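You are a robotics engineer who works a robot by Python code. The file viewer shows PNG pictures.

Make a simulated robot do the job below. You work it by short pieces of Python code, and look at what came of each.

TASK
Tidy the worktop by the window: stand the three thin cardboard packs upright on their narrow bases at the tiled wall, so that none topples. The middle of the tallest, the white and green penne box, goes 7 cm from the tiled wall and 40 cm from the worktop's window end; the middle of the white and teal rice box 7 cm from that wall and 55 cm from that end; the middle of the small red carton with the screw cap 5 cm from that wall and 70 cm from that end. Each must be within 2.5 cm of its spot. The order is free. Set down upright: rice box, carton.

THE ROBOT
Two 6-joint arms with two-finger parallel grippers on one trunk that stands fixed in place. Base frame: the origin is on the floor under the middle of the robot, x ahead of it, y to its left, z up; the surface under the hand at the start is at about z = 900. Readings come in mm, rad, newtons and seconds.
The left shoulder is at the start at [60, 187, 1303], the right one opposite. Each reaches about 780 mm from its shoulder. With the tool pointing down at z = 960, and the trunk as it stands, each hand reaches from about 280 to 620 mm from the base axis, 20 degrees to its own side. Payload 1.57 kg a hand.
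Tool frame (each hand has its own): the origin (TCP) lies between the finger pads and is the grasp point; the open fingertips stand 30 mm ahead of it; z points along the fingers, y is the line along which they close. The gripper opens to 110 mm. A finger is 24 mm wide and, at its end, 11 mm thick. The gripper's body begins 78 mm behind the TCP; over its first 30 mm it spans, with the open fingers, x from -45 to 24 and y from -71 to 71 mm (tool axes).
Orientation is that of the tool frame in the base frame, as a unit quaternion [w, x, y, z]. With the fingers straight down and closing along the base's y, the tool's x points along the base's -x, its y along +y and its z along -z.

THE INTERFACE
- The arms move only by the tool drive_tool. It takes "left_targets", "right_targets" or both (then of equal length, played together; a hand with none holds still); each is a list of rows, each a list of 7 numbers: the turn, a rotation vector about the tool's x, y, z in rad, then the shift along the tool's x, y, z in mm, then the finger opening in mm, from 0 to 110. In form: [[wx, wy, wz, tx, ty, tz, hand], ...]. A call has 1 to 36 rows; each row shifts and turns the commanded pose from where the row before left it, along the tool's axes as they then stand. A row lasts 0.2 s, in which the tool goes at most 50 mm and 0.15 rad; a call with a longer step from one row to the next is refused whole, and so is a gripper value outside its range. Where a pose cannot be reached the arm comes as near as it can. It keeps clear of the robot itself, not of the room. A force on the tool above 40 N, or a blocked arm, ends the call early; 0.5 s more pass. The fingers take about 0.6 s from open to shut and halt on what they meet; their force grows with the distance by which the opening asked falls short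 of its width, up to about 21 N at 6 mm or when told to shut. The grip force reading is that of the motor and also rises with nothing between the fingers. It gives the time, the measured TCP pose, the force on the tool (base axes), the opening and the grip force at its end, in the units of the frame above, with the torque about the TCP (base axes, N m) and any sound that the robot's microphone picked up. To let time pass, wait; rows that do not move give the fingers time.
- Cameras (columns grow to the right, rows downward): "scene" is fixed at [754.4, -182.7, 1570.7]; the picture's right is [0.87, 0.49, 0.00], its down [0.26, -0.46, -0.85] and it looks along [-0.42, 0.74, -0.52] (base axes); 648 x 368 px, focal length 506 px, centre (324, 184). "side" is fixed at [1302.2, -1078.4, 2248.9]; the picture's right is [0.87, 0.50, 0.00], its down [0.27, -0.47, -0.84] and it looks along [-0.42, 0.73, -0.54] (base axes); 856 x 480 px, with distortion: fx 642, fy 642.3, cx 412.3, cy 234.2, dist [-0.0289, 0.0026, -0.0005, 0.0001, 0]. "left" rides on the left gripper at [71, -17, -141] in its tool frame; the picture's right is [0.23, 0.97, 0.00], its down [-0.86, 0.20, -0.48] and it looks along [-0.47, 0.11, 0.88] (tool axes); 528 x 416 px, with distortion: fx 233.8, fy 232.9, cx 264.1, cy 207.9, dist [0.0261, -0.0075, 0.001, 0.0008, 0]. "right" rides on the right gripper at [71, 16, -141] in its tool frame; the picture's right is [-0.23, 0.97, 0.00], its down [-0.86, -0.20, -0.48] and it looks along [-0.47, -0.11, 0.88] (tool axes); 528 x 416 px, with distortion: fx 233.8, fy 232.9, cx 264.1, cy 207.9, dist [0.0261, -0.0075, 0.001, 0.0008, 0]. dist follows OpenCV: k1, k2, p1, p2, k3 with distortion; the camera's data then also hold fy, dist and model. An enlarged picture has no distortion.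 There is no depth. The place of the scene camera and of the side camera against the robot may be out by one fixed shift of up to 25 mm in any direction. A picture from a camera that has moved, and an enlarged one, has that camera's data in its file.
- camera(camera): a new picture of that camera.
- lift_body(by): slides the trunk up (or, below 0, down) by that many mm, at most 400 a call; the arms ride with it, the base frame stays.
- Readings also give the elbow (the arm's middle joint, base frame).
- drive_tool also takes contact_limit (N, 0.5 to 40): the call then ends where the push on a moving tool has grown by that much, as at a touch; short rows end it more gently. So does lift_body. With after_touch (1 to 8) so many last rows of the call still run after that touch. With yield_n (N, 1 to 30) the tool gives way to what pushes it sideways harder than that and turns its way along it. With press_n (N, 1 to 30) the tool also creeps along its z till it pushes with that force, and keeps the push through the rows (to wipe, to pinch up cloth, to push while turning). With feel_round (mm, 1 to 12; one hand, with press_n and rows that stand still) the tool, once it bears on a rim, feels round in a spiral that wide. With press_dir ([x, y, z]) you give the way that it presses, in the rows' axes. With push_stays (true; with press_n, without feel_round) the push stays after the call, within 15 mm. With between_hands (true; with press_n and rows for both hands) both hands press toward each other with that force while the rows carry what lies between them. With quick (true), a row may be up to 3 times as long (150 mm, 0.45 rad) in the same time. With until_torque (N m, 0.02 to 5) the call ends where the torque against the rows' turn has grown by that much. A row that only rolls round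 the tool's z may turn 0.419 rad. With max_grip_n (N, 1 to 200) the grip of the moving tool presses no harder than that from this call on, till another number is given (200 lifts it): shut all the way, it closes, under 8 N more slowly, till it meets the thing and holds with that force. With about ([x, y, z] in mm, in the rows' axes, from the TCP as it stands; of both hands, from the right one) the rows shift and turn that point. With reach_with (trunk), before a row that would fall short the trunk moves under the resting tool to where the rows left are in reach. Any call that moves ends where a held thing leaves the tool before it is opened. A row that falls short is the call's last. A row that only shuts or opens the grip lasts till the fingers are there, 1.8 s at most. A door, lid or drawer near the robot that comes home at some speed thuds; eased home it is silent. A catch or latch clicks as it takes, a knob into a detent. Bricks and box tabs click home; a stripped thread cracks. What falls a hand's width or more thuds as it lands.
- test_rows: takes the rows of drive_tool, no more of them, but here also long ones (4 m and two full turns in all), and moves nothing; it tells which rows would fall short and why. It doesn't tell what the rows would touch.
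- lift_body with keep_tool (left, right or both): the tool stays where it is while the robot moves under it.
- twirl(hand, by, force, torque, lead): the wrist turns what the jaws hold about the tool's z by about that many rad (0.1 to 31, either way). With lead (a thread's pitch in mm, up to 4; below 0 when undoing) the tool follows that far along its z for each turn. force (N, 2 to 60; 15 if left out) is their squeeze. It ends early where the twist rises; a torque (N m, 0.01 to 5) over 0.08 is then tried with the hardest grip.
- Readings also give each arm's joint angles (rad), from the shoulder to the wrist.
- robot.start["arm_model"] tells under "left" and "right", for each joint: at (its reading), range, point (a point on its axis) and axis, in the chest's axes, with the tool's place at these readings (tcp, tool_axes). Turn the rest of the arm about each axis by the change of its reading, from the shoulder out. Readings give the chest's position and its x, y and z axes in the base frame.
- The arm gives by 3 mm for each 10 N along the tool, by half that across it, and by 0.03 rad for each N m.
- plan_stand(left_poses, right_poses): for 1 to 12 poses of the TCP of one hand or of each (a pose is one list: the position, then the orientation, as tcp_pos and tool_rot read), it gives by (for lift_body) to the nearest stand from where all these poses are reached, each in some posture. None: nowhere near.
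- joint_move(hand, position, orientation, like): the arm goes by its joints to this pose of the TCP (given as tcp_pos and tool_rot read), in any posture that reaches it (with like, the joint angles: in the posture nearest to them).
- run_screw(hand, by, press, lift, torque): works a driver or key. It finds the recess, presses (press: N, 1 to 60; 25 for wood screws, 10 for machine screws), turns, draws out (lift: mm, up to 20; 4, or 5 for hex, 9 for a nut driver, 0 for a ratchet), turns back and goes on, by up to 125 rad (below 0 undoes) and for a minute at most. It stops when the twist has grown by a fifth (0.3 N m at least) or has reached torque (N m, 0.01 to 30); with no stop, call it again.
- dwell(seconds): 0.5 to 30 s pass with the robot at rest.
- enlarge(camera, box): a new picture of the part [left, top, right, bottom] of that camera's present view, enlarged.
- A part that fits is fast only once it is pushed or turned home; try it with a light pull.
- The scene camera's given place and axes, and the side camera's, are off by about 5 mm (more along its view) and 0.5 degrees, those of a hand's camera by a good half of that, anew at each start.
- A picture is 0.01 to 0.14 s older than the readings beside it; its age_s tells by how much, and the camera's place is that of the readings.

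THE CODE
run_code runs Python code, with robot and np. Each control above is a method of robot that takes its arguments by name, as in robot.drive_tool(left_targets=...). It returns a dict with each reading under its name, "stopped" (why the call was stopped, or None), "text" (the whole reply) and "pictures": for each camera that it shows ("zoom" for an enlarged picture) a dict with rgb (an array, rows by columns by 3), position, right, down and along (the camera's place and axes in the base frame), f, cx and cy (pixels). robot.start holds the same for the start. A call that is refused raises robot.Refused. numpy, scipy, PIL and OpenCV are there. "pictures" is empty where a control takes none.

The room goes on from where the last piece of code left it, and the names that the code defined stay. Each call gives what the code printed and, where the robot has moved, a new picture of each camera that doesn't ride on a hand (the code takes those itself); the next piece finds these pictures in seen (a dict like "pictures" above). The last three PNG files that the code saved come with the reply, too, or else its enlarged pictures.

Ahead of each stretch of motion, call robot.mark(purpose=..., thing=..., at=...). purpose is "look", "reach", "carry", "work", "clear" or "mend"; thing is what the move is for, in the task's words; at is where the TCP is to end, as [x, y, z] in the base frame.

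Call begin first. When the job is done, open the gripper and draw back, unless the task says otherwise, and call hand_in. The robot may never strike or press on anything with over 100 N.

Request:
begin()

```text
The code runs in /workdir/runs/start0.
clock: 0.0
left_tcp_pos: [171.0, 522.9, 1123.6]
left_tool_rot: [0.0, 0.0, 1.0, -0.001]
left_wrist_force: [0.8, 0.5, 0.1]
left_ft_torque: [-0.03, -0.01, 0.03]
left_opening: 110.2
left_finger_force: 0.0
left_joint angles: [1.25, 0.489, 0.0, 1.955, 0.0, 0.696, -1.248]
left_elbow: [114.2, 345.6, 1537.0]
right_tcp_pos: [401.7, 62.2, 1226.3]
right_tool_rot: [0.001, -0.001, 1.0, -0.001]
right_wrist_force: [0.6, -0.2, -0.5]
right_ft_torque: [-0.01, -0.02, 0.03]
right_opening: 109.9
right_finger_force: 0.0
right_joint angles: [-0.627, 0.539, 0.0, 1.407, 0.0, 1.196, 0.627]
right_elbow: [201.6, -84.5, 1532.5]
trunk travel left (down, up): [-831.0, 159.0]
chest position: [1.3, 2.3, 1302.6]
chest axes: [[1.0, 0.0004, -0.0005], [-0.0004, 1.0, -0.0017], [0.0005, 0.0017, 1.0]]
at 0 s; pictures: scene, side
```

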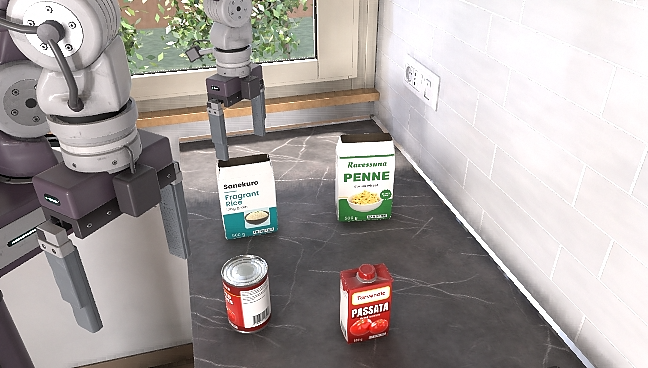

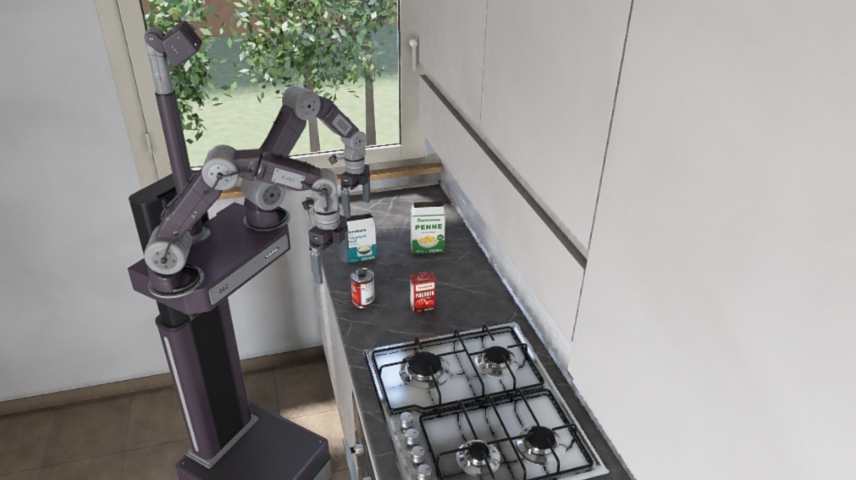

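```python
from PIL import Image
import cv2, json
print(robot.start.keys())
for k,p in robot.start['pictures'].items():
    print(k,{a:(b if a!='rgb' else b.shape) for a,b in p.items()})
print(robot.start['arm_model'])
def save(p,name,scale=1):
    im=Image.fromarray(p['rgb'])
    if scale!=1: im=im.resize((int(im.width*scale),int(im.height*scale)),Image.LANCZOS)
    im.save(name)
L0=robot.camera(camera='left')['pictures']['left']
R0=robot.camera(camera='right')['pictures']['right']
save(robot.start['pictures']['scene'],'scene.png',2.5)
save(L0,'l0.png',2);save(R0,'r0.png',2)
```

```text
dict_keys(['stopped', 'text', 'clock', 'left_tcp_pos', 'left_tool_rot', 'left_wrist_force', 'left_ft_torque', 'left_opening', 'left_finger_force', 'left_joint angles', 'left_elbow', 'right_tcp_pos', 'right_tool_rot', 'right_wrist_force', 'right_ft_torque', 'right_opening', 'right_finger_force', 'right_joint angles', 'right_elbow', 'trunk travel left (down, up)', 'chest position', 'chest axes', 'pictures', 'arm_model'])
scene {'position': array([ 754.4, -182.7, 1570.7]), 'right': array([0.8698, 0.4935, 0.    ]), 'down': array([ 0.259 , -0.4565, -0.8512]), 'along': array([-0.4201,  0.7403, -0.5248]), 'f': 505.5, 'cx': 324.0, 'cy': 184.0, 'age_s': 0.082, 'rgb': (368, 648, 3)}
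right {'position': array([ 331.4,   78.6, 1366.7]), 'right': array([ 0.2258,  0.9741, -0.002 ]), 'down': array([ 0.8552, -0.1973,  0.4792]), 'along': array([ 0.4664, -0.1099, -0.8777]), 'f': 233.8, 'cx': 264.1, 'cy': 207.9, 'fy': 232.9, 'dist': array([ 0.0261, -0.0075,  0.001 ,  0.0008,  0.    ]), 'model': 'radial', 'age_s': 0.047, 'rgb': (416, 528, 3)}
left {'position': array([  99.6,  506.6, 1264.7]), 'right': array([-0.2279,  0.9736, -0.0013]), 'down': array([0.8549, 0.2008, 0.4783]), 'along': array([ 0.466 ,  0.1079, -0.8781]), 'f': 233.8, 'cx': 264.1, 'cy': 207.9, 'fy': 232.9, 'dist': array([ 0.0261, -0.0075,  0.001 ,  0.0008,  0.    ]), 'model': 'radial', 'age_s': 0.038, 'rgb': (416, 528, 3)}
side {'position': array([ 1302.2, -1078.4,  2248.9]), 'right': array([0.8682, 0.4963, 0.    ]), 'down': array([ 0.2668, -0.4667, -0.8432]), 'along': array([-0.4184,  0.732 , -0.5376]), 'f': 642.0, 'cx': 412.3, 'cy': 234.2, 'fy': 642.3, 'dist': array([-0.0289,  0.0026, -0.0005,  0.0001,  0.    ]), 'model': 'radial', 'age_s': 0.092, 'rgb': (480, 856, 3)}
{'left': {'at': [1.24913, 0.48887, 0.0, 1.95547, -0.00052, 0.69656, -1.24878], 'range': [[-2.25147, 2.25147], [-0.31416, 2.70526], [0.0, 0.0], [0.03491, 2.56563], [-2.86234, 2.86234], [-0.95993, 2.00713], [-3.00197, 3.00197]], 'point': [[59.4, 185.3, -99.3], [59.3, 185.2, 0.7], [72.0, 223.2, 76.4], [110.9, 340.0, 237.5], [135.4, 413.4, 197.4], [170.1, 517.7, 66.6], [170.2, 517.9, -3.4]], 'axis': [[-0.0005, -0.0017, 1.0], [-0.9487, 0.3162, 0.0], [0.0, 0.0, 0.0], [-0.9487, 0.3162, 0.0], [-0.2034, -0.6105, 0.7654], [-0.9486, 0.3165, 0.0003], [-0.0005, -0.0025, 1.0]], 'slides': [False, False, False, False, False, False, False], 'tcp': [170.3, 518.3, -176.4], 'tool_axes': [[-1.0, 0.0, -0.0005], [0.0, 1.0, 0.0025], [0.0005, 0.0025, -1.0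]]}, 'right': {'at': [-0.62675, 0.53878, 0.0, 1.40691, 0.00052, 1.19555, 0.62622], 'range': [[-2.25147, 2.25147], [-0.31416, 2.70526], [0.0, 0.0], [0.03491, 2.56563], [-2.86234, 2.86234], [-0.95993, 2.00713], [-3.00197, 3.00197]], 'point': [[59.4, -189.4, -100.0], [59.3, -189.6, 0.0], [94.9, -163.9, 73.7], [201.1, -87.2, 228.4], [271.6, -36.1, 230.1], [400.5, 57.3, 167.8], [400.5, 57.4, 97.8]], 'axis': [[0.0005, 0.0017, -1.0], [-0.5866, 0.8099, 0.0011], [0.0, 0.0, 0.0], [-0.5866, 0.8099, 0.0011], [0.7538, 0.5465, -0.3649], [-0.5864, 0.81, 0.0015], [0.0005, 0.0023, -1.0]], 'slides': [False, False, False, False, False, False, False], 'tcp': [400.6, 57.8, -75.2], 'tool_axes': [[-1.0, -0.0004, -0.0005], [-0.0004, 1.0, 0.0023], [0.0005, 0.0023, -1.0]]}}
at 0 s; pictures: scene.png, l0.png, r0.png
```

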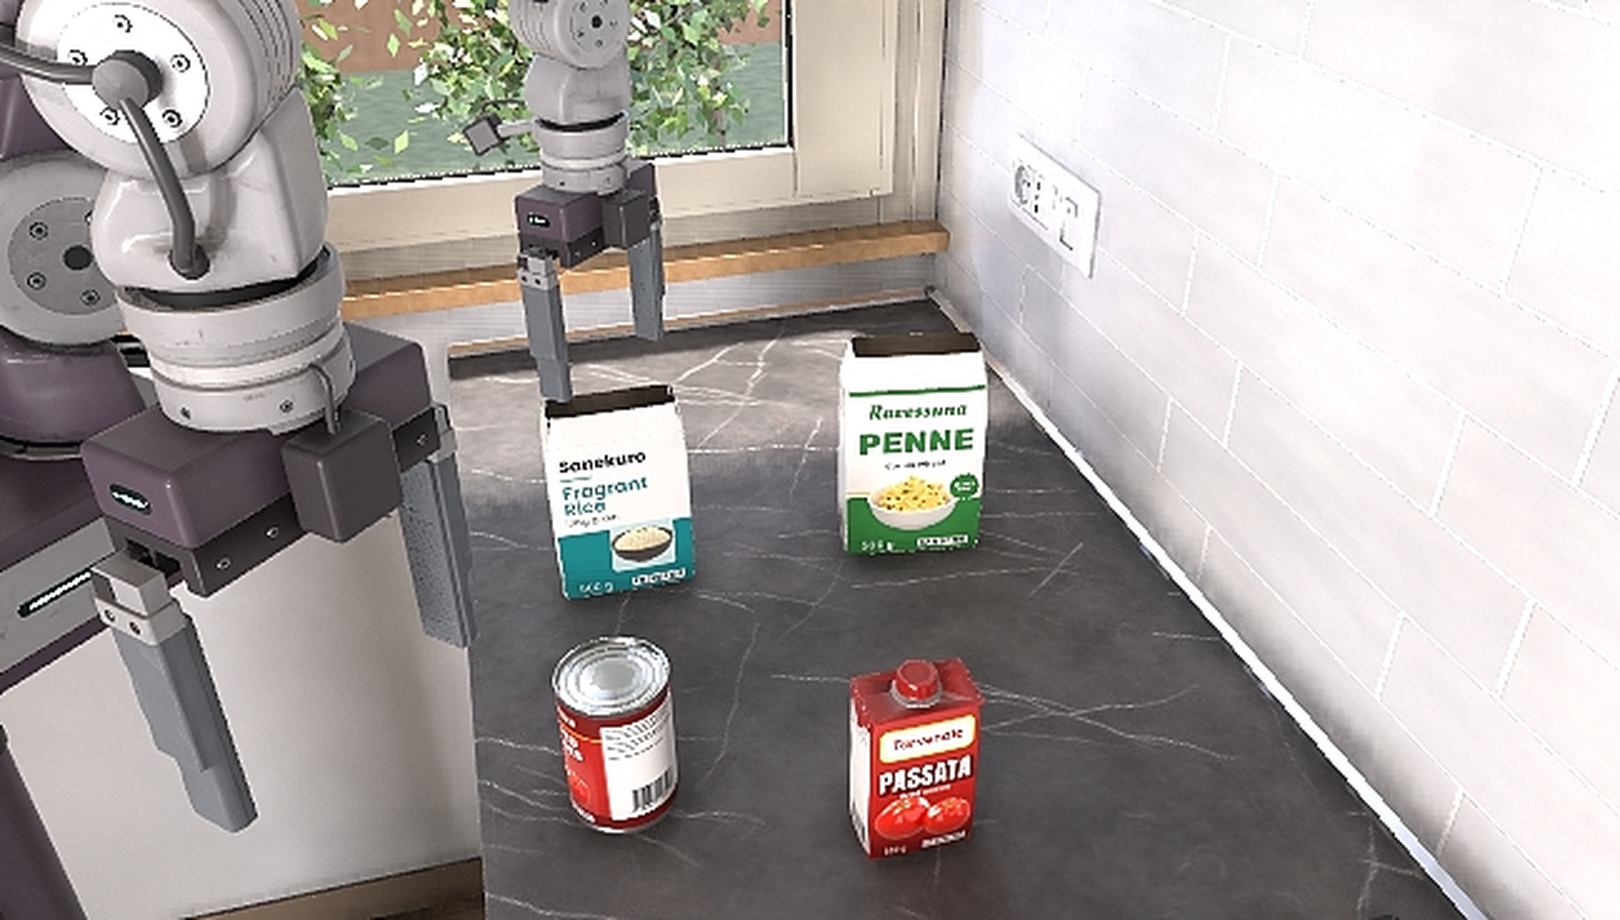

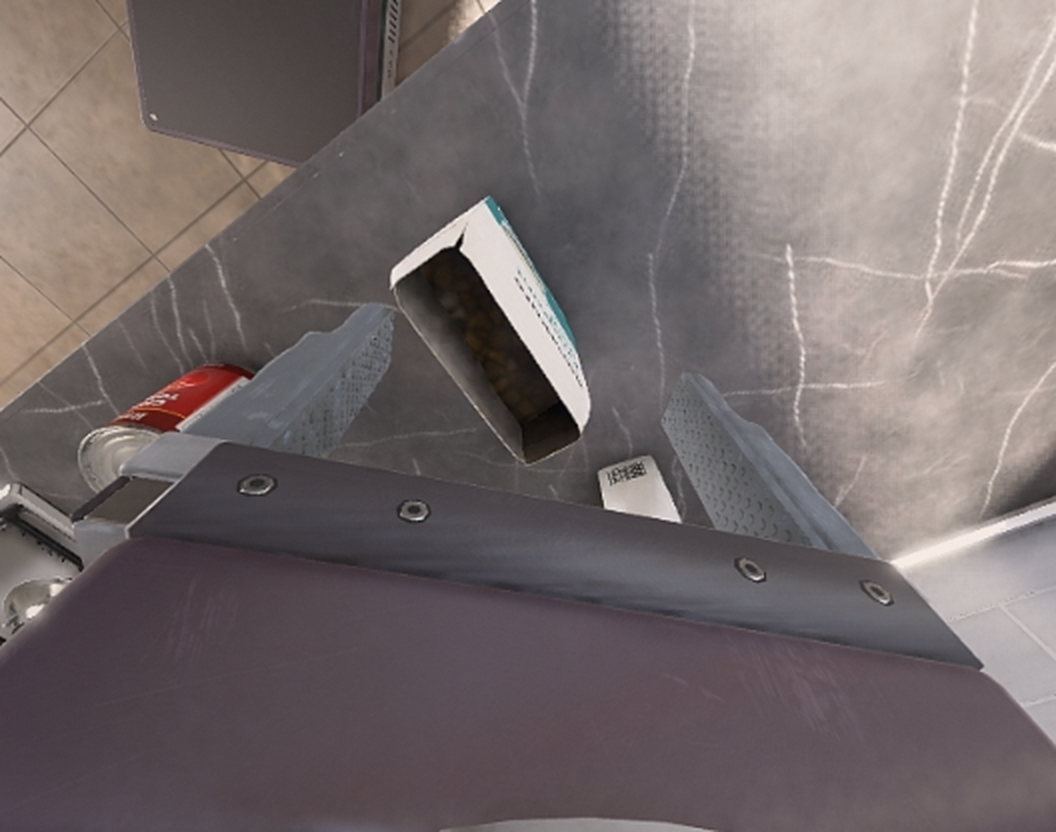

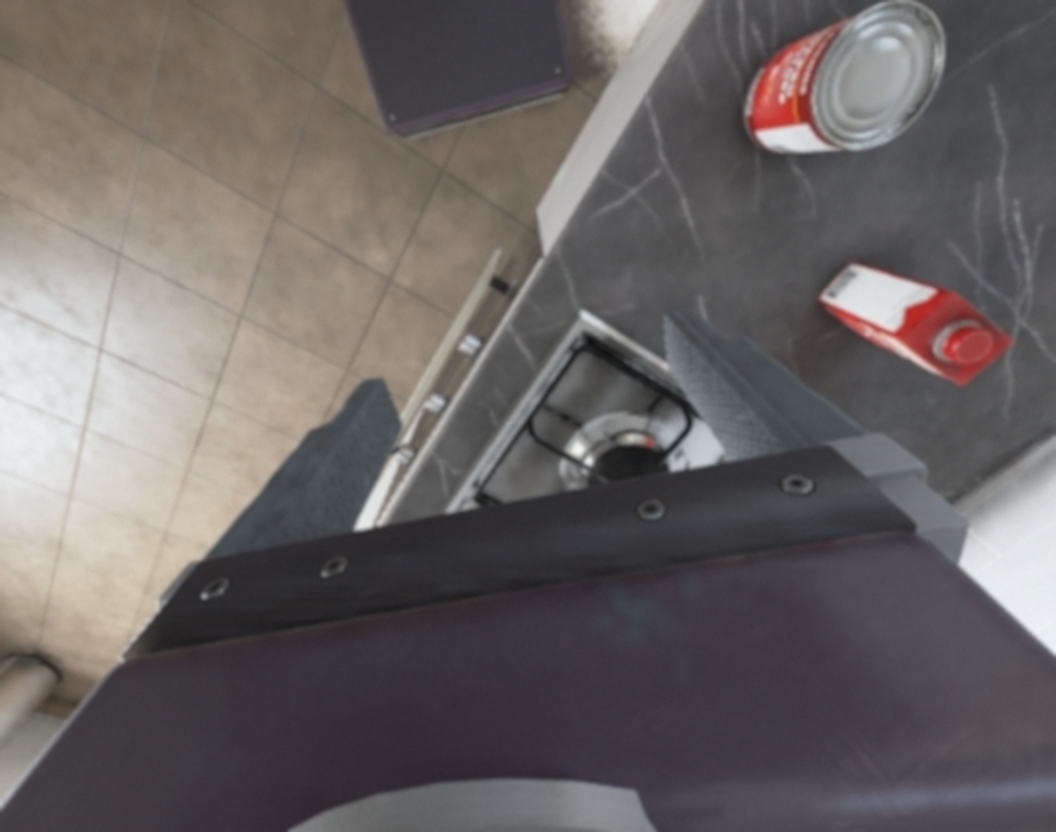

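```python
def zoom(cam,box,name=None):
    p=robot.enlarge(camera=cam,box=box)['pictures']['zoom']
    if name: save(p,name)
    print(cam,box,{a:(b if a!='rgb' else b.shape) for a,b in p.items()})
    return p
Zr=zoom('scene',[195,140,305,250],'zr.png')
Zp=zoom('scene',[310,120,420,230],'zp.png')
Zc=zoom('scene',[315,250,415,350],'zc.png')
```

```text
scene [195, 140, 305, 250] {'position': array([ 754.4, -182.7, 1570.7]), 'right': array([0.8698, 0.4935, 0.    ]), 'down': array([ 0.259 , -0.4565, -0.8512]), 'along': array([-0.4201,  0.7403, -0.5248]), 'f': 1691.2, 'cx': 571.6, 'cy': 147.2, 'age_s': 0.082, 'rgb': (368, 648, 3)}
scene [310, 120, 420, 230] {'position': array([ 754.4, -182.7, 1570.7]), 'right': array([0.8698, 0.4935, 0.    ]), 'down': array([ 0.259 , -0.4565, -0.8512]), 'along': array([-0.4201,  0.7403, -0.5248]), 'f': 1691.2, 'cx': 186.8, 'cy': 214.1, 'age_s': 0.082, 'rgb': (368, 648, 3)}
scene [315, 250, 415, 350] {'position': array([ 754.4, -182.7, 1570.7]), 'right': array([0.8698, 0.4935, 0.    ]), 'down': array([ 0.259 , -0.4565, -0.8512]), 'along': array([-0.4201,  0.7403, -0.5248]), 'f': 1860.4, 'cx': 173.1, 'cy': -242.9, 'age_s': 0.082, 'rgb': (368, 648, 3)}
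at 0 s; pictures: zr.png, zp.png, zc.png
```

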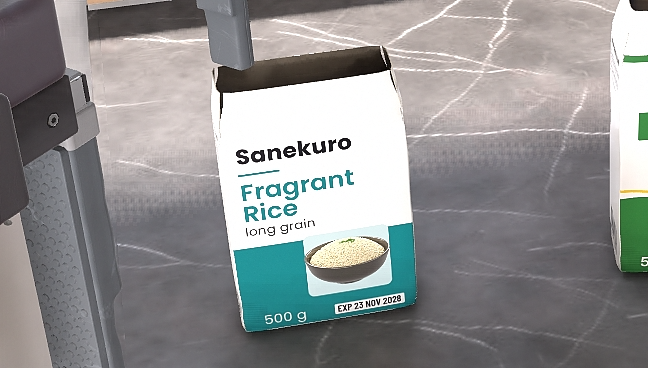

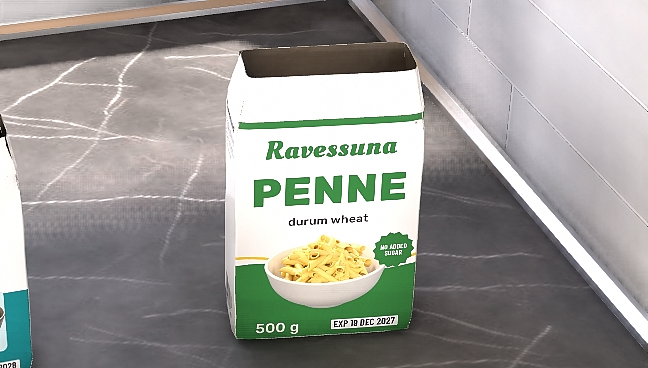

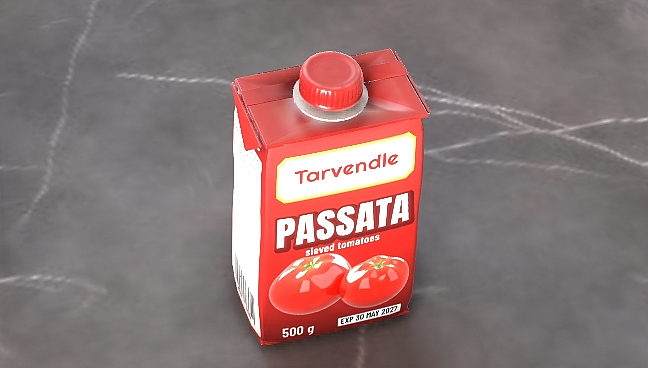

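```python
Zs=zoom('side',[330,190,470,320],'zs.png')
Zcor=zoom('scene',[320,80,440,150],'zcor.png')
Zend=zoom('scene',[150,100,270,170],'zend.png')
```

```text
side [330, 190, 470, 320] {'position': array([ 1302.2, -1078.4,  2248.9]), 'right': array([0.8682, 0.4963, 0.    ]), 'down': array([ 0.2668, -0.4667, -0.8432]), 'along': array([-0.4184,  0.732 , -0.5376]), 'f': 2364.9, 'cx': 473.4, 'cy': 162.8, 'age_s': 0.092, 'rgb': (479, 856, 3)}
scene [320, 80, 440, 150] {'position': array([ 754.4, -182.7, 1570.7]), 'right': array([0.8698, 0.4935, 0.    ]), 'down': array([ 0.259 , -0.4565, -0.8512]), 'along': array([-0.4201,  0.7403, -0.5248]), 'f': 2657.7, 'cx': 29.6, 'cy': 546.7, 'age_s': 0.082, 'rgb': (368, 648, 3)}
scene [150, 100, 270, 170] {'position': array([ 754.4, -182.7, 1570.7]), 'right': array([0.8698, 0.4935, 0.    ]), 'down': array([ 0.259 , -0.4565, -0.8512]), 'along': array([-0.4201,  0.7403, -0.5248]), 'f': 2657.7, 'cx': 923.3, 'cy': 441.6, 'age_s': 0.082, 'rgb': (368, 648, 3)}
at 0 s; pictures: zs.png, zcor.png, zend.png
```

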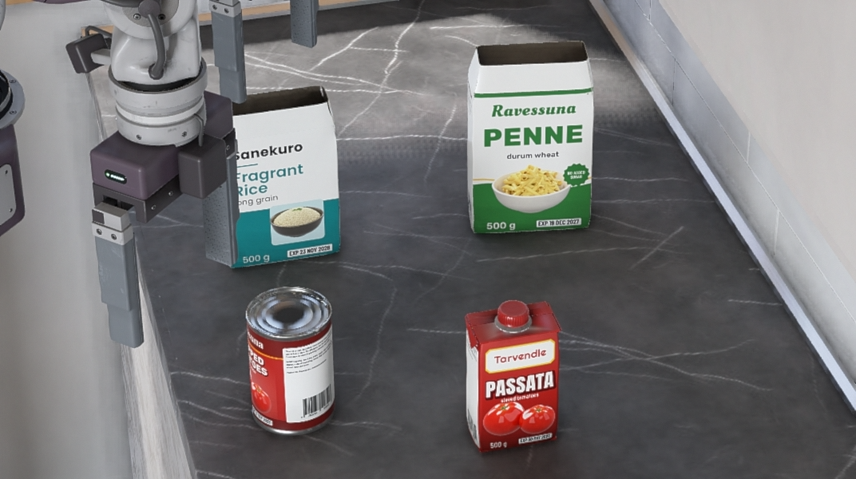

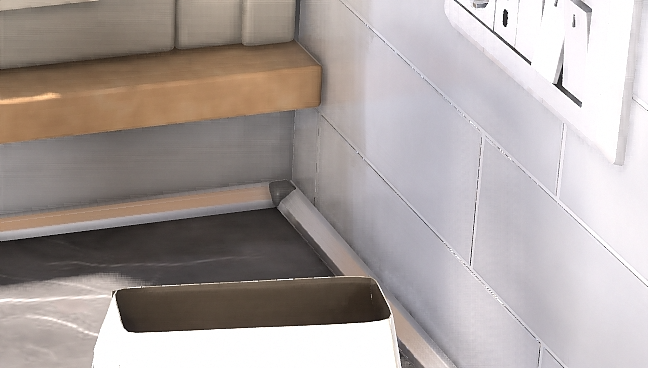

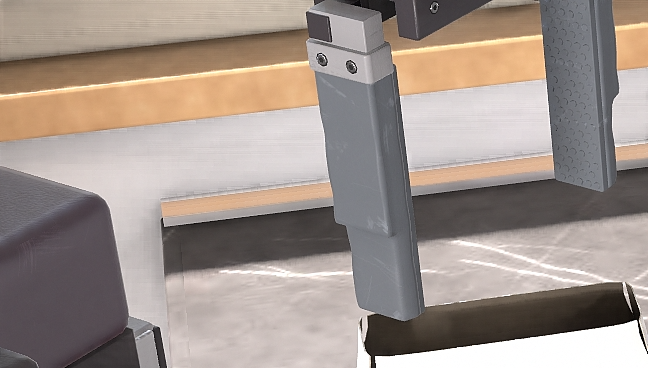

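```python
np.set_printoptions(precision=1,suppress=True)
S0=robot.start['pictures']['scene'];D0=robot.start['pictures']['side']
def ray(p,u,v):
    fy=p.get('fy',p['f'])
    if 'dist' in p:
        K=np.array([[p['f'],0,p['cx']],[0,fy,p['cy']],[0,0,1]])
        x,y=cv2.undistortPoints(np.array([[[u,v]]],float),K,np.array(p['dist'])).ravel()
    else: x,y=(u-p['cx'])/p['f'],(v-p['cy'])/fy
    d=p['right']*x+p['down']*y+p['along']
    return np.array(p['position'],float),d/np.linalg.norm(d)
def atz(p,u,v,z=900):
    o,d=ray(p,u,v);return o+d*(z-o[2])/d[2]
def proj(p,X):
    X=np.array(X,float)-p['position']
    x,y=X@p['right']/(X@p['along']),X@p['down']/(X@p['along'])
    if 'dist' in p:
        k1,k2,p1,p2,k3=p['dist'];r2=x*x+y*y;s=1+k1*r2+k2*r2**2+k3*r2**3
        x,y=x*s+2*p1*x*y+p2*(r2+2*x*x),y*s+p1*(r2+2*y*y)+2*p2*x*y
    return np.array([p['cx']+p['f']*x,p['cy']+p.get('fy',p['f'])*y])
def tri(*obs):
    A=np.zeros((3,3));b=np.zeros(3);rs=[]
    for p,u,v in obs:
        o,d=ray(p,u,v);M=np.eye(3)-np.outer(d,d);A+=M;b+=M@o;rs.append((o,M))
    X=np.linalg.solve(A,b)
    return X,[round(float(np.linalg.norm(M@(X-o))),1) for o,M in rs]
print('corner inner',atz(Zcor,277,208),'left',atz(Zcor,0,240),'down',atz(Zcor,333,275),atz(Zcor,420,367))
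print('end',atz(Zend,163,227),atz(Zend,647,167),atz(Zend,165,360))
print('wall strip', atz(Zp,640,342),atz(Zp,430,90), atz(S0,581,367))
print('front edge',atz(S0,194,367),atz(S0,189,260))
print('rice',atz(Zr,246,332),atz(Zr,417,303))
print('penne',atz(Zp,237,339),atz(Zp,410,329),atz(Zp,226,298))
print('carton',atz(Zc,262,346),atz(Zc,410,313),atz(Zc,235,285))
print('side: rice',atz(Zs,232,268),atz(Zs,340,252),'penne',atz(Zs,474,234),atz(Zs,589,228),'carton',atz(Zs,481,452),atz(Zs,557,439),atz(Zs,467,425))
print('L front edge',atz(L0,0,205),atz(L0,250,0),atz(L0,125,103))
print('R front edge',atz(R0,353,0),atz(R0,271,130),atz(R0,195,262))
print('L strip',atz(L0,446,281),atz(L0,527,246))
print('R strip',atz(R0,476,250),atz(R0,527,212))
```

```text
corner inner [ 154.9 1177.7  900. ] left [  31.6 1055.5  900. ] down [ 222.3 1109.3  900. ] [ 309.6 1028.3  900. ]
end [-260.1  752.6  900. ] [-70.5 947.5 900. ] [-155.1  642.5  900. ]
wall strip [563.8 771.3 900. ] [ 298.9 1042.8  900. ] [847.7 482.4 900. ]
front edge [311.5 178.1 900. ] [124.1 372.  900. ]
rice [147.3 463.7 900. ] [225.4 543.5 900. ]
penne [326.2 640.4 900. ] [423.2 708.8 900. ] [296.5 679.7 900. ]
carton [504.  340.3 900. ] [554.7 391.2 900. ] [476.4 366.2 900. ]
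side: rice [140.8 471.  900. ] [218.8 547.7 900. ] penne [319.5 642.1 900. ] [415.7 709.5 900. ] carton [495.9 345.9 900. ] [546.1 395.5 900. ] [466.1 372.7 900. ]
L front edge [391.7 103.9 900. ] [ 22.8 470.8 900. ] [172.7 320.9 900. ]
R front edge [259.2 232.  900. ] [415.7  71.7 900. ] [ 695.4 -190.9  900. ]
L strip [376.3 962.5 900. ] [ 259.1 1055.4  900. ]
R strip [812.  502.4 900. ] [721.1 590.9 900. ]
at 0 s; pictures: none, as the robot has not moved
```

```python
from PIL import ImageDraw
from scipy.spatial.transform import Rotation as Rot
def q2R(q): return Rot.from_quat([q[1],q[2],q[3],q[0]]).as_matrix()
def R2q(R):
    x,y,z,w=Rot.from_matrix(R).as_quat();return [w,x,y,z]
def tips(pos,q,op):
    R=q2R(q);out=[]
    for s in(-1,1):
        out.append([np.array(pos)+R@np.array([x,s*y,30]) for x,y in[(-12,op/2),(12,op/2),(12,op/2+11),(-12,op/2+11)]])
    return out
def overlay(p,polys,name,scale=2,col='red',closed=True):
    im=Image.fromarray(p['rgb']).resize((p['rgb'].shape[1]*scale,p['rgb'].shape[0]*scale),Image.LANCZOS);d=ImageDraw.Draw(im)
    for P in polys:
        pts=[tuple(proj(p,X)*scale) for X in P]
        d.line(pts+([pts[0]] if closed else []),fill=col,width=1)
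    im.save(name)
st=robot.start
TL=tips(st['left_tcp_pos'],st['left_tool_rot'],110);TR=tips(st['right_tcp_pos'],st['right_tool_rot'],110)
Zrf=zoom('scene',[40,220,210,345])
overlay(Zend,TL,'a.png');overlay(Zrf,TR,'b.png');overlay(Zs,TL+TR,'c.png')
```

```text
scene [40, 220, 210, 345] {'position': array([ 754.4, -182.7, 1570.7]), 'right': array([0.9, 0.5, 0. ]), 'down': array([ 0.3, -0.5, -0.9]), 'along': array([-0.4,  0.7, -0.5]), 'f': 1488.3, 'cx': 909.9, 'cy': -106.0, 'age_s': 0.082, 'rgb': (368, 648, 3)}
at 0 s; pictures: a.png, b.png, c.png
```

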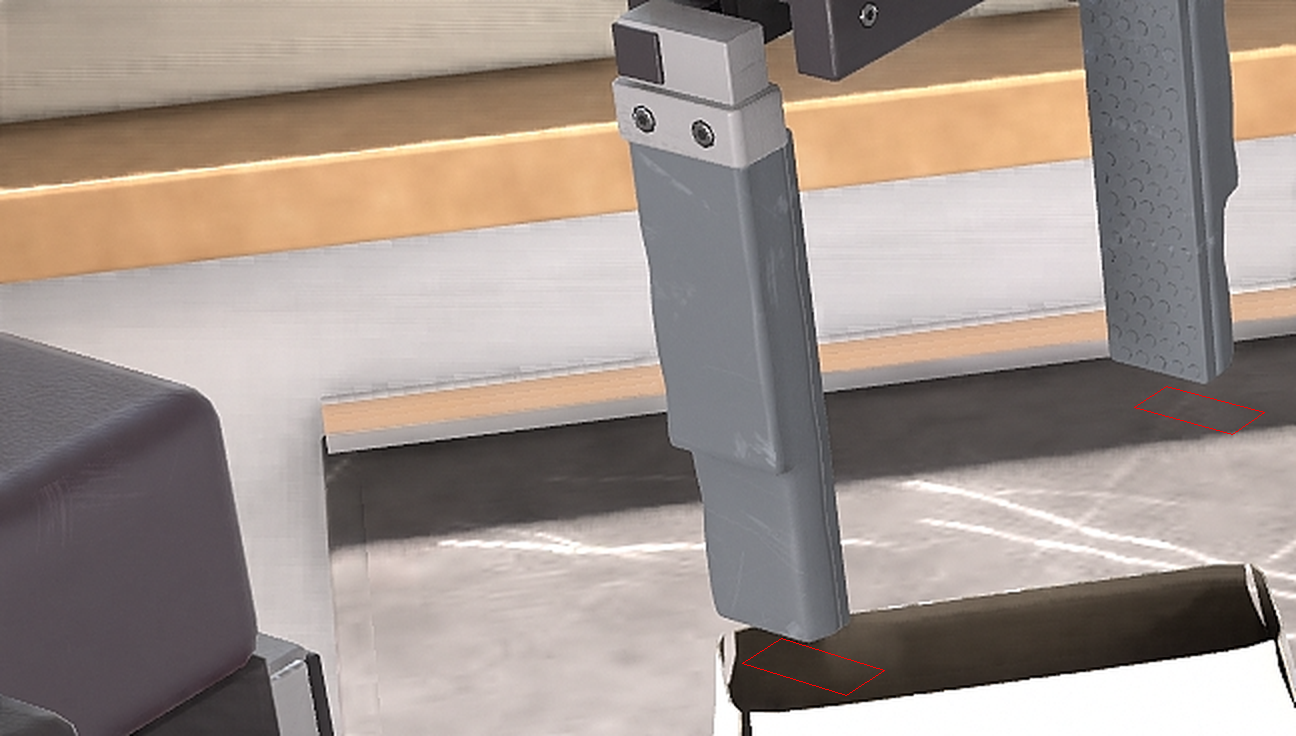

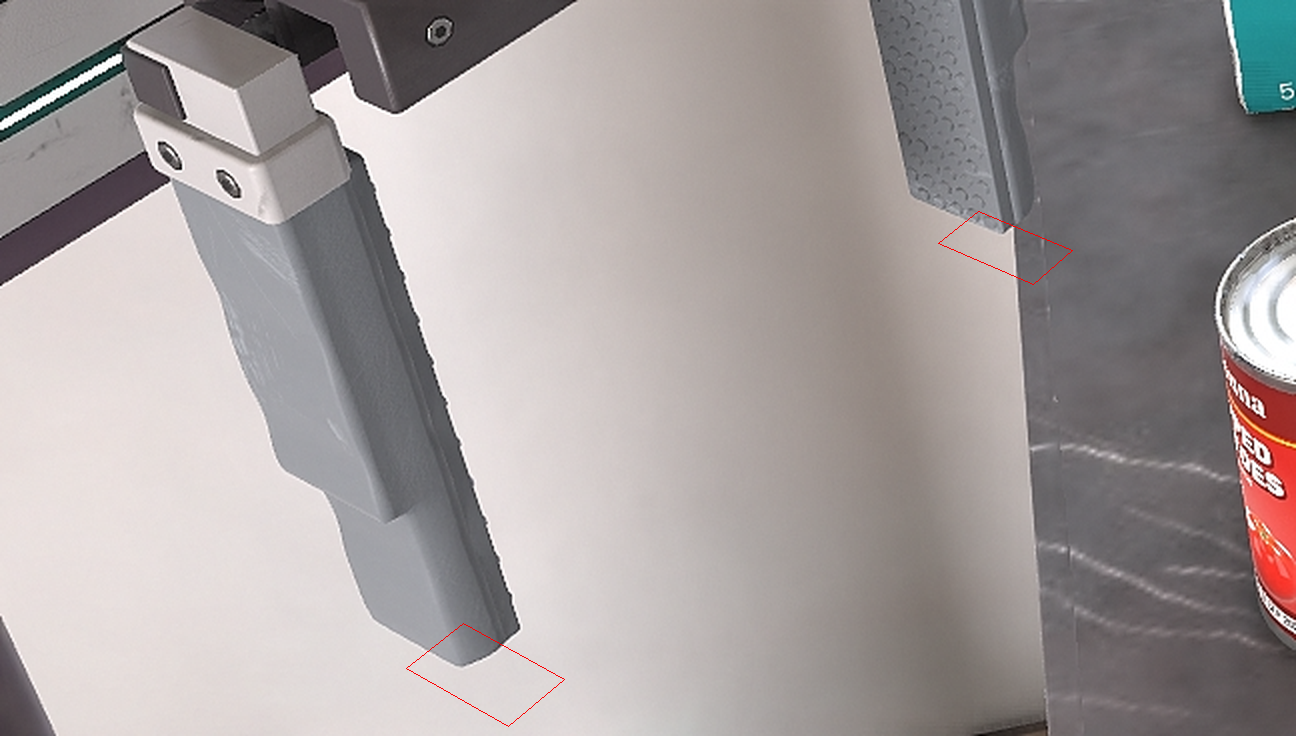

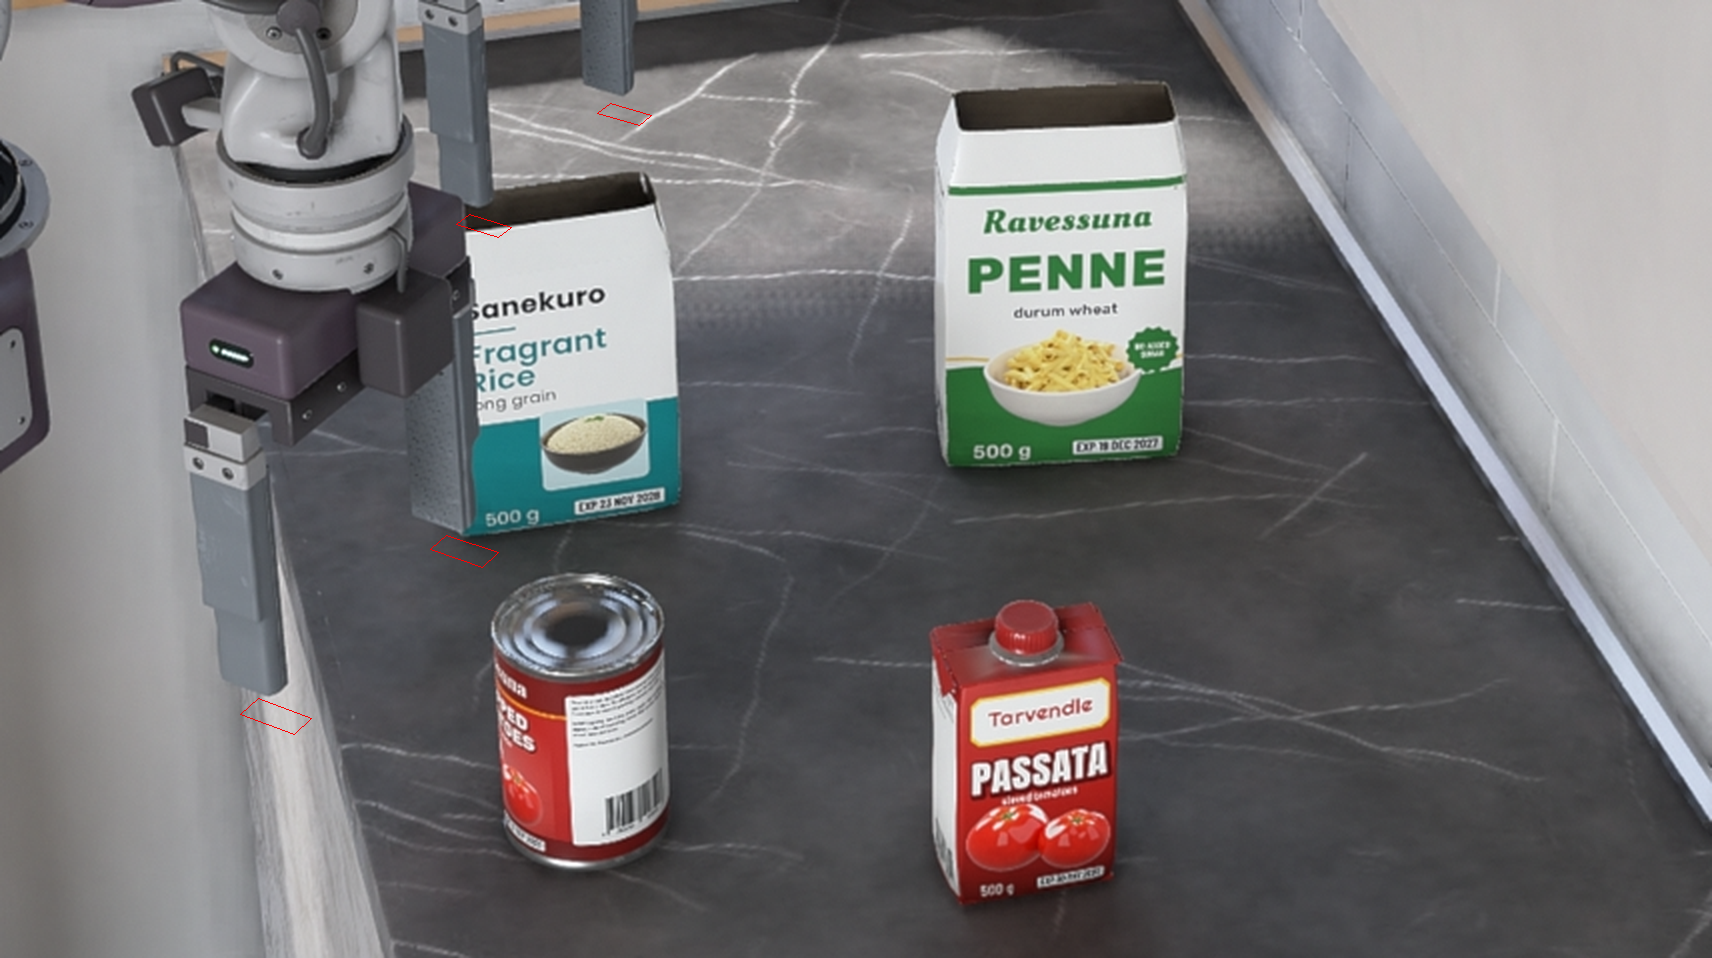

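```python
ZL1=zoom('left',[170,85,370,265],None)
ZL2=zoom('left',[300,0,528,290],None)
ZR1=zoom('right',[310,0,528,210],None)
overlay(ZL1,TL,'a.png');overlay(ZL2,TL,'b.png');overlay(ZR1,TR,'c.png')
```

```text
left [170, 85, 370, 265] {'position': array([  99.6,  506.6, 1264.7]), 'right': array([-0.2,  1. , -0. ]), 'down': array([0.9, 0.2, 0.5]), 'along': array([ 0.5,  0.1, -0.9]), 'f': 543.9, 'cx': 250.6, 'cy': 285.5, 'age_s': 0.038, 'rgb': (419, 528, 3)}
left [300, 0, 528, 290] {'position': array([  99.6,  506.6, 1264.7]), 'right': array([-0.2,  1. , -0. ]), 'down': array([0.9, 0.2, 0.5]), 'along': array([ 0.5,  0.1, -0.9]), 'f': 340.0, 'cx': 147.2, 'cy': 299.2, 'age_s': 0.038, 'rgb': (419, 528, 3)}
right [310, 0, 528, 210] {'position': array([ 331.4,   78.6, 1366.7]), 'right': array([ 0.2,  1. , -0. ]), 'down': array([ 0.9, -0.2,  0.5]), 'along': array([ 0.5, -0.1, -0.9]), 'f': 470.6, 'cx': 0.9, 'cy': 414.3, 'age_s': 0.047, 'rgb': (419, 528, 3)}
at 0 s; pictures: a.png, b.png, c.png
```

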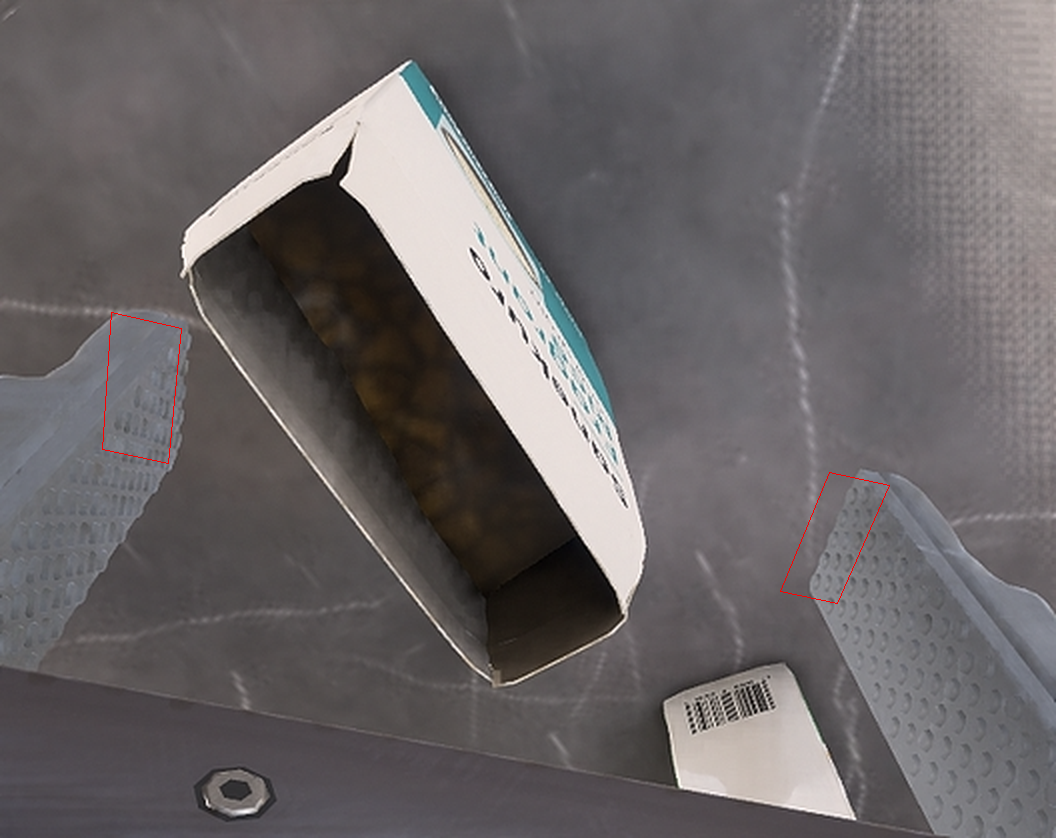

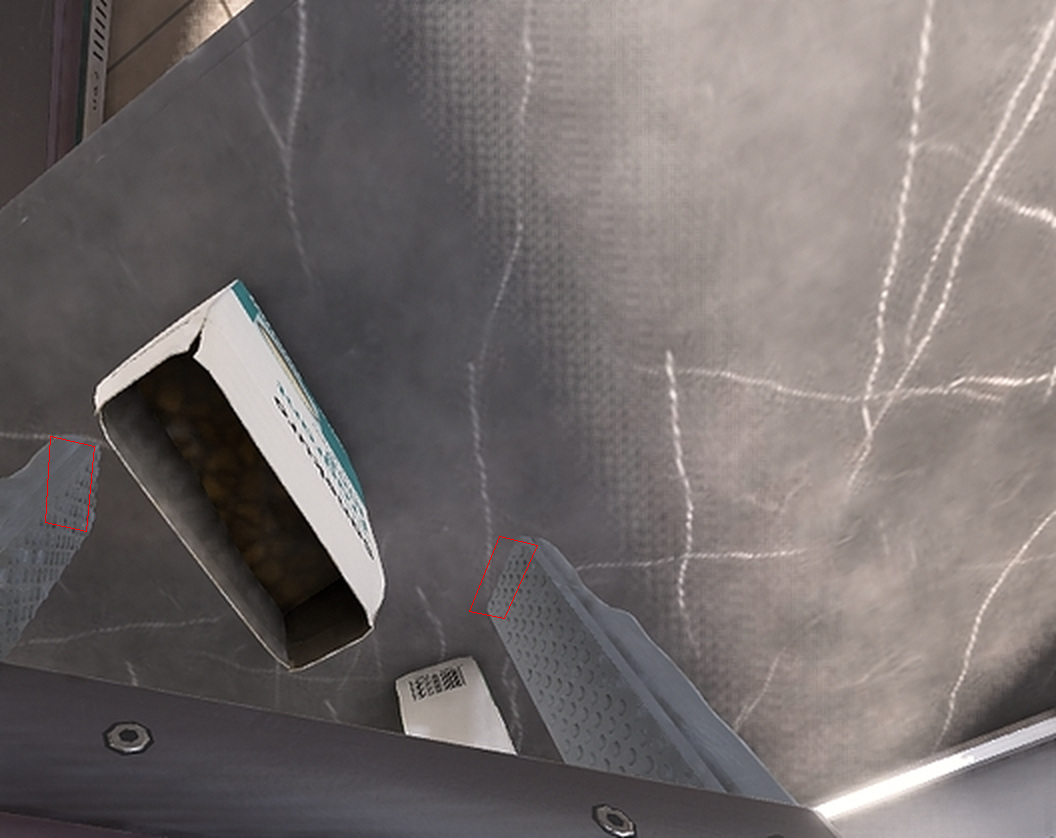

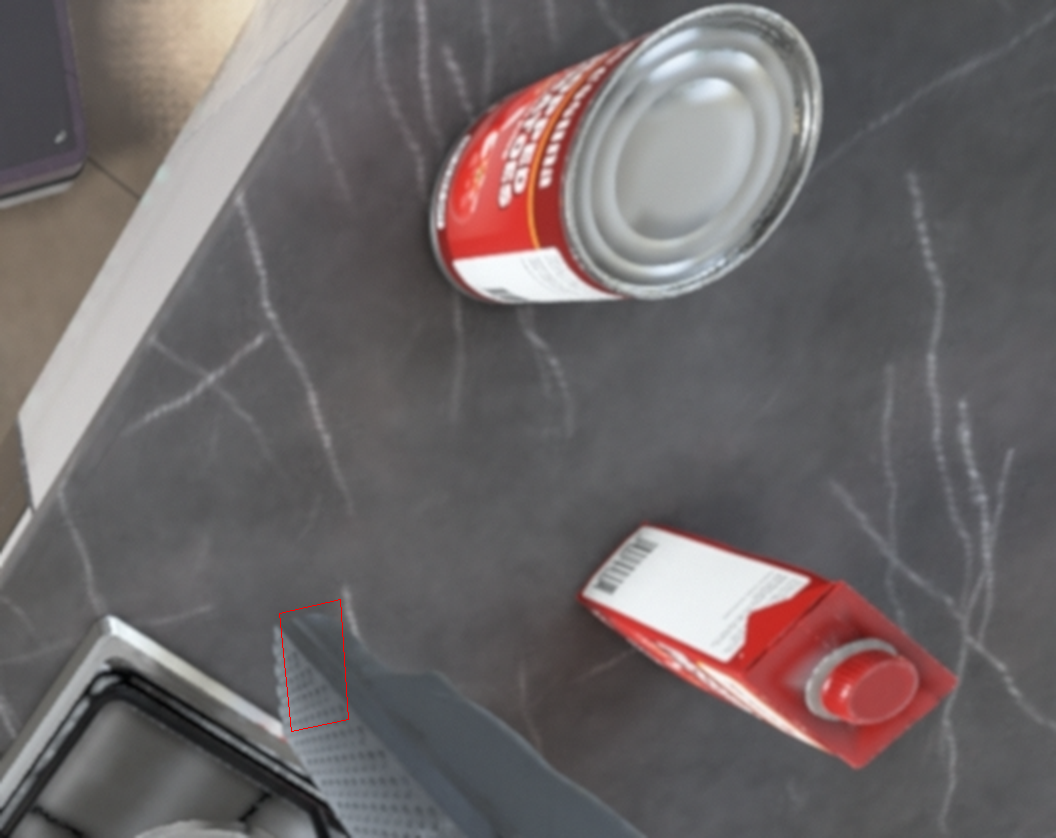

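```python
s2=np.sqrt(.5)
def W(v,u,z=900): return np.array([(u+v)*s2,(u-v)*s2,z])
def VU(X): return np.array([(X[0]-X[1])*s2,(X[0]+X[1])*s2,X[2]])
def projN(p,X):
    X=X-p['position'];w=X@p['along']
    x,y=X@p['right']/w,X@p['down']/w
    if 'dist' in p:
        k1,k2,p1,p2,k3=p['dist'];r2=x*x+y*y;s=1+k1*r2+k2*r2**2+k3*r2**3
        x,y=x*s+2*p1*x*y+p2*(r2+2*x*x),y*s+p1*(r2+2*y*y)+2*p2*x*y
        w=np.where(r2>3,-1,w)
    a=p['cx']+p['f']*x;b=p['cy']+p.get('fy',p['f'])*y
    return np.where(w>0,a,-99),np.where(w>0,b,-99)
def ortho(p,v0=-780,v1=320,u0=300,u1=1000,z=900,s=1):
    V,U=np.meshgrid(np.arange(v0,v1,1/s)+.5/s,np.arange(u1,u0,-1/s)-.5/s)
    X=np.stack([(U+V)*s2,(U-V)*s2,np.full(U.shape,z)],-1)
    a,b=projN(p,X)
    return cv2.remap(p['rgb'],(a-.5).astype('f4'),(b-.5).astype('f4'),cv2.INTER_CUBIC)
def mosaic(ps,**k):
    out=None
    for p in ps:
        o=ortho(p,**k)
        m=cv2.erode((ortho(dict(p,rgb=np.full_like(p['rgb'],255)),**k)[...,0]>250).astype('u1'),np.ones((3,3)))>0
        if out is None: out=o
        else: out[m]=o[m]
    return out
def qz(cam,box): return robot.enlarge(camera=cam,box=box)['pictures']['zoom']
St=[S0]+[qz('scene',[x,y,x+216,y+122]) for x in (160,360) for y in (105,180,246)]
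Dt=[D0]+[qz('side',[x,y,x+214,y+120]) for x in (315,) for y in (165,260)]
Lt=[L0,ZL2,ZL1];Rt=[R0,ZR1]
Image.fromarray(mosaic(St)).save('a.png');Image.fromarray(mosaic(Dt)).save('b.png')
Image.fromarray(np.vstack([mosaic(Lt),mosaic(Rt)])).save('c.png')
```

```text
at 0 s; pictures: a.png, b.png, c.png
```

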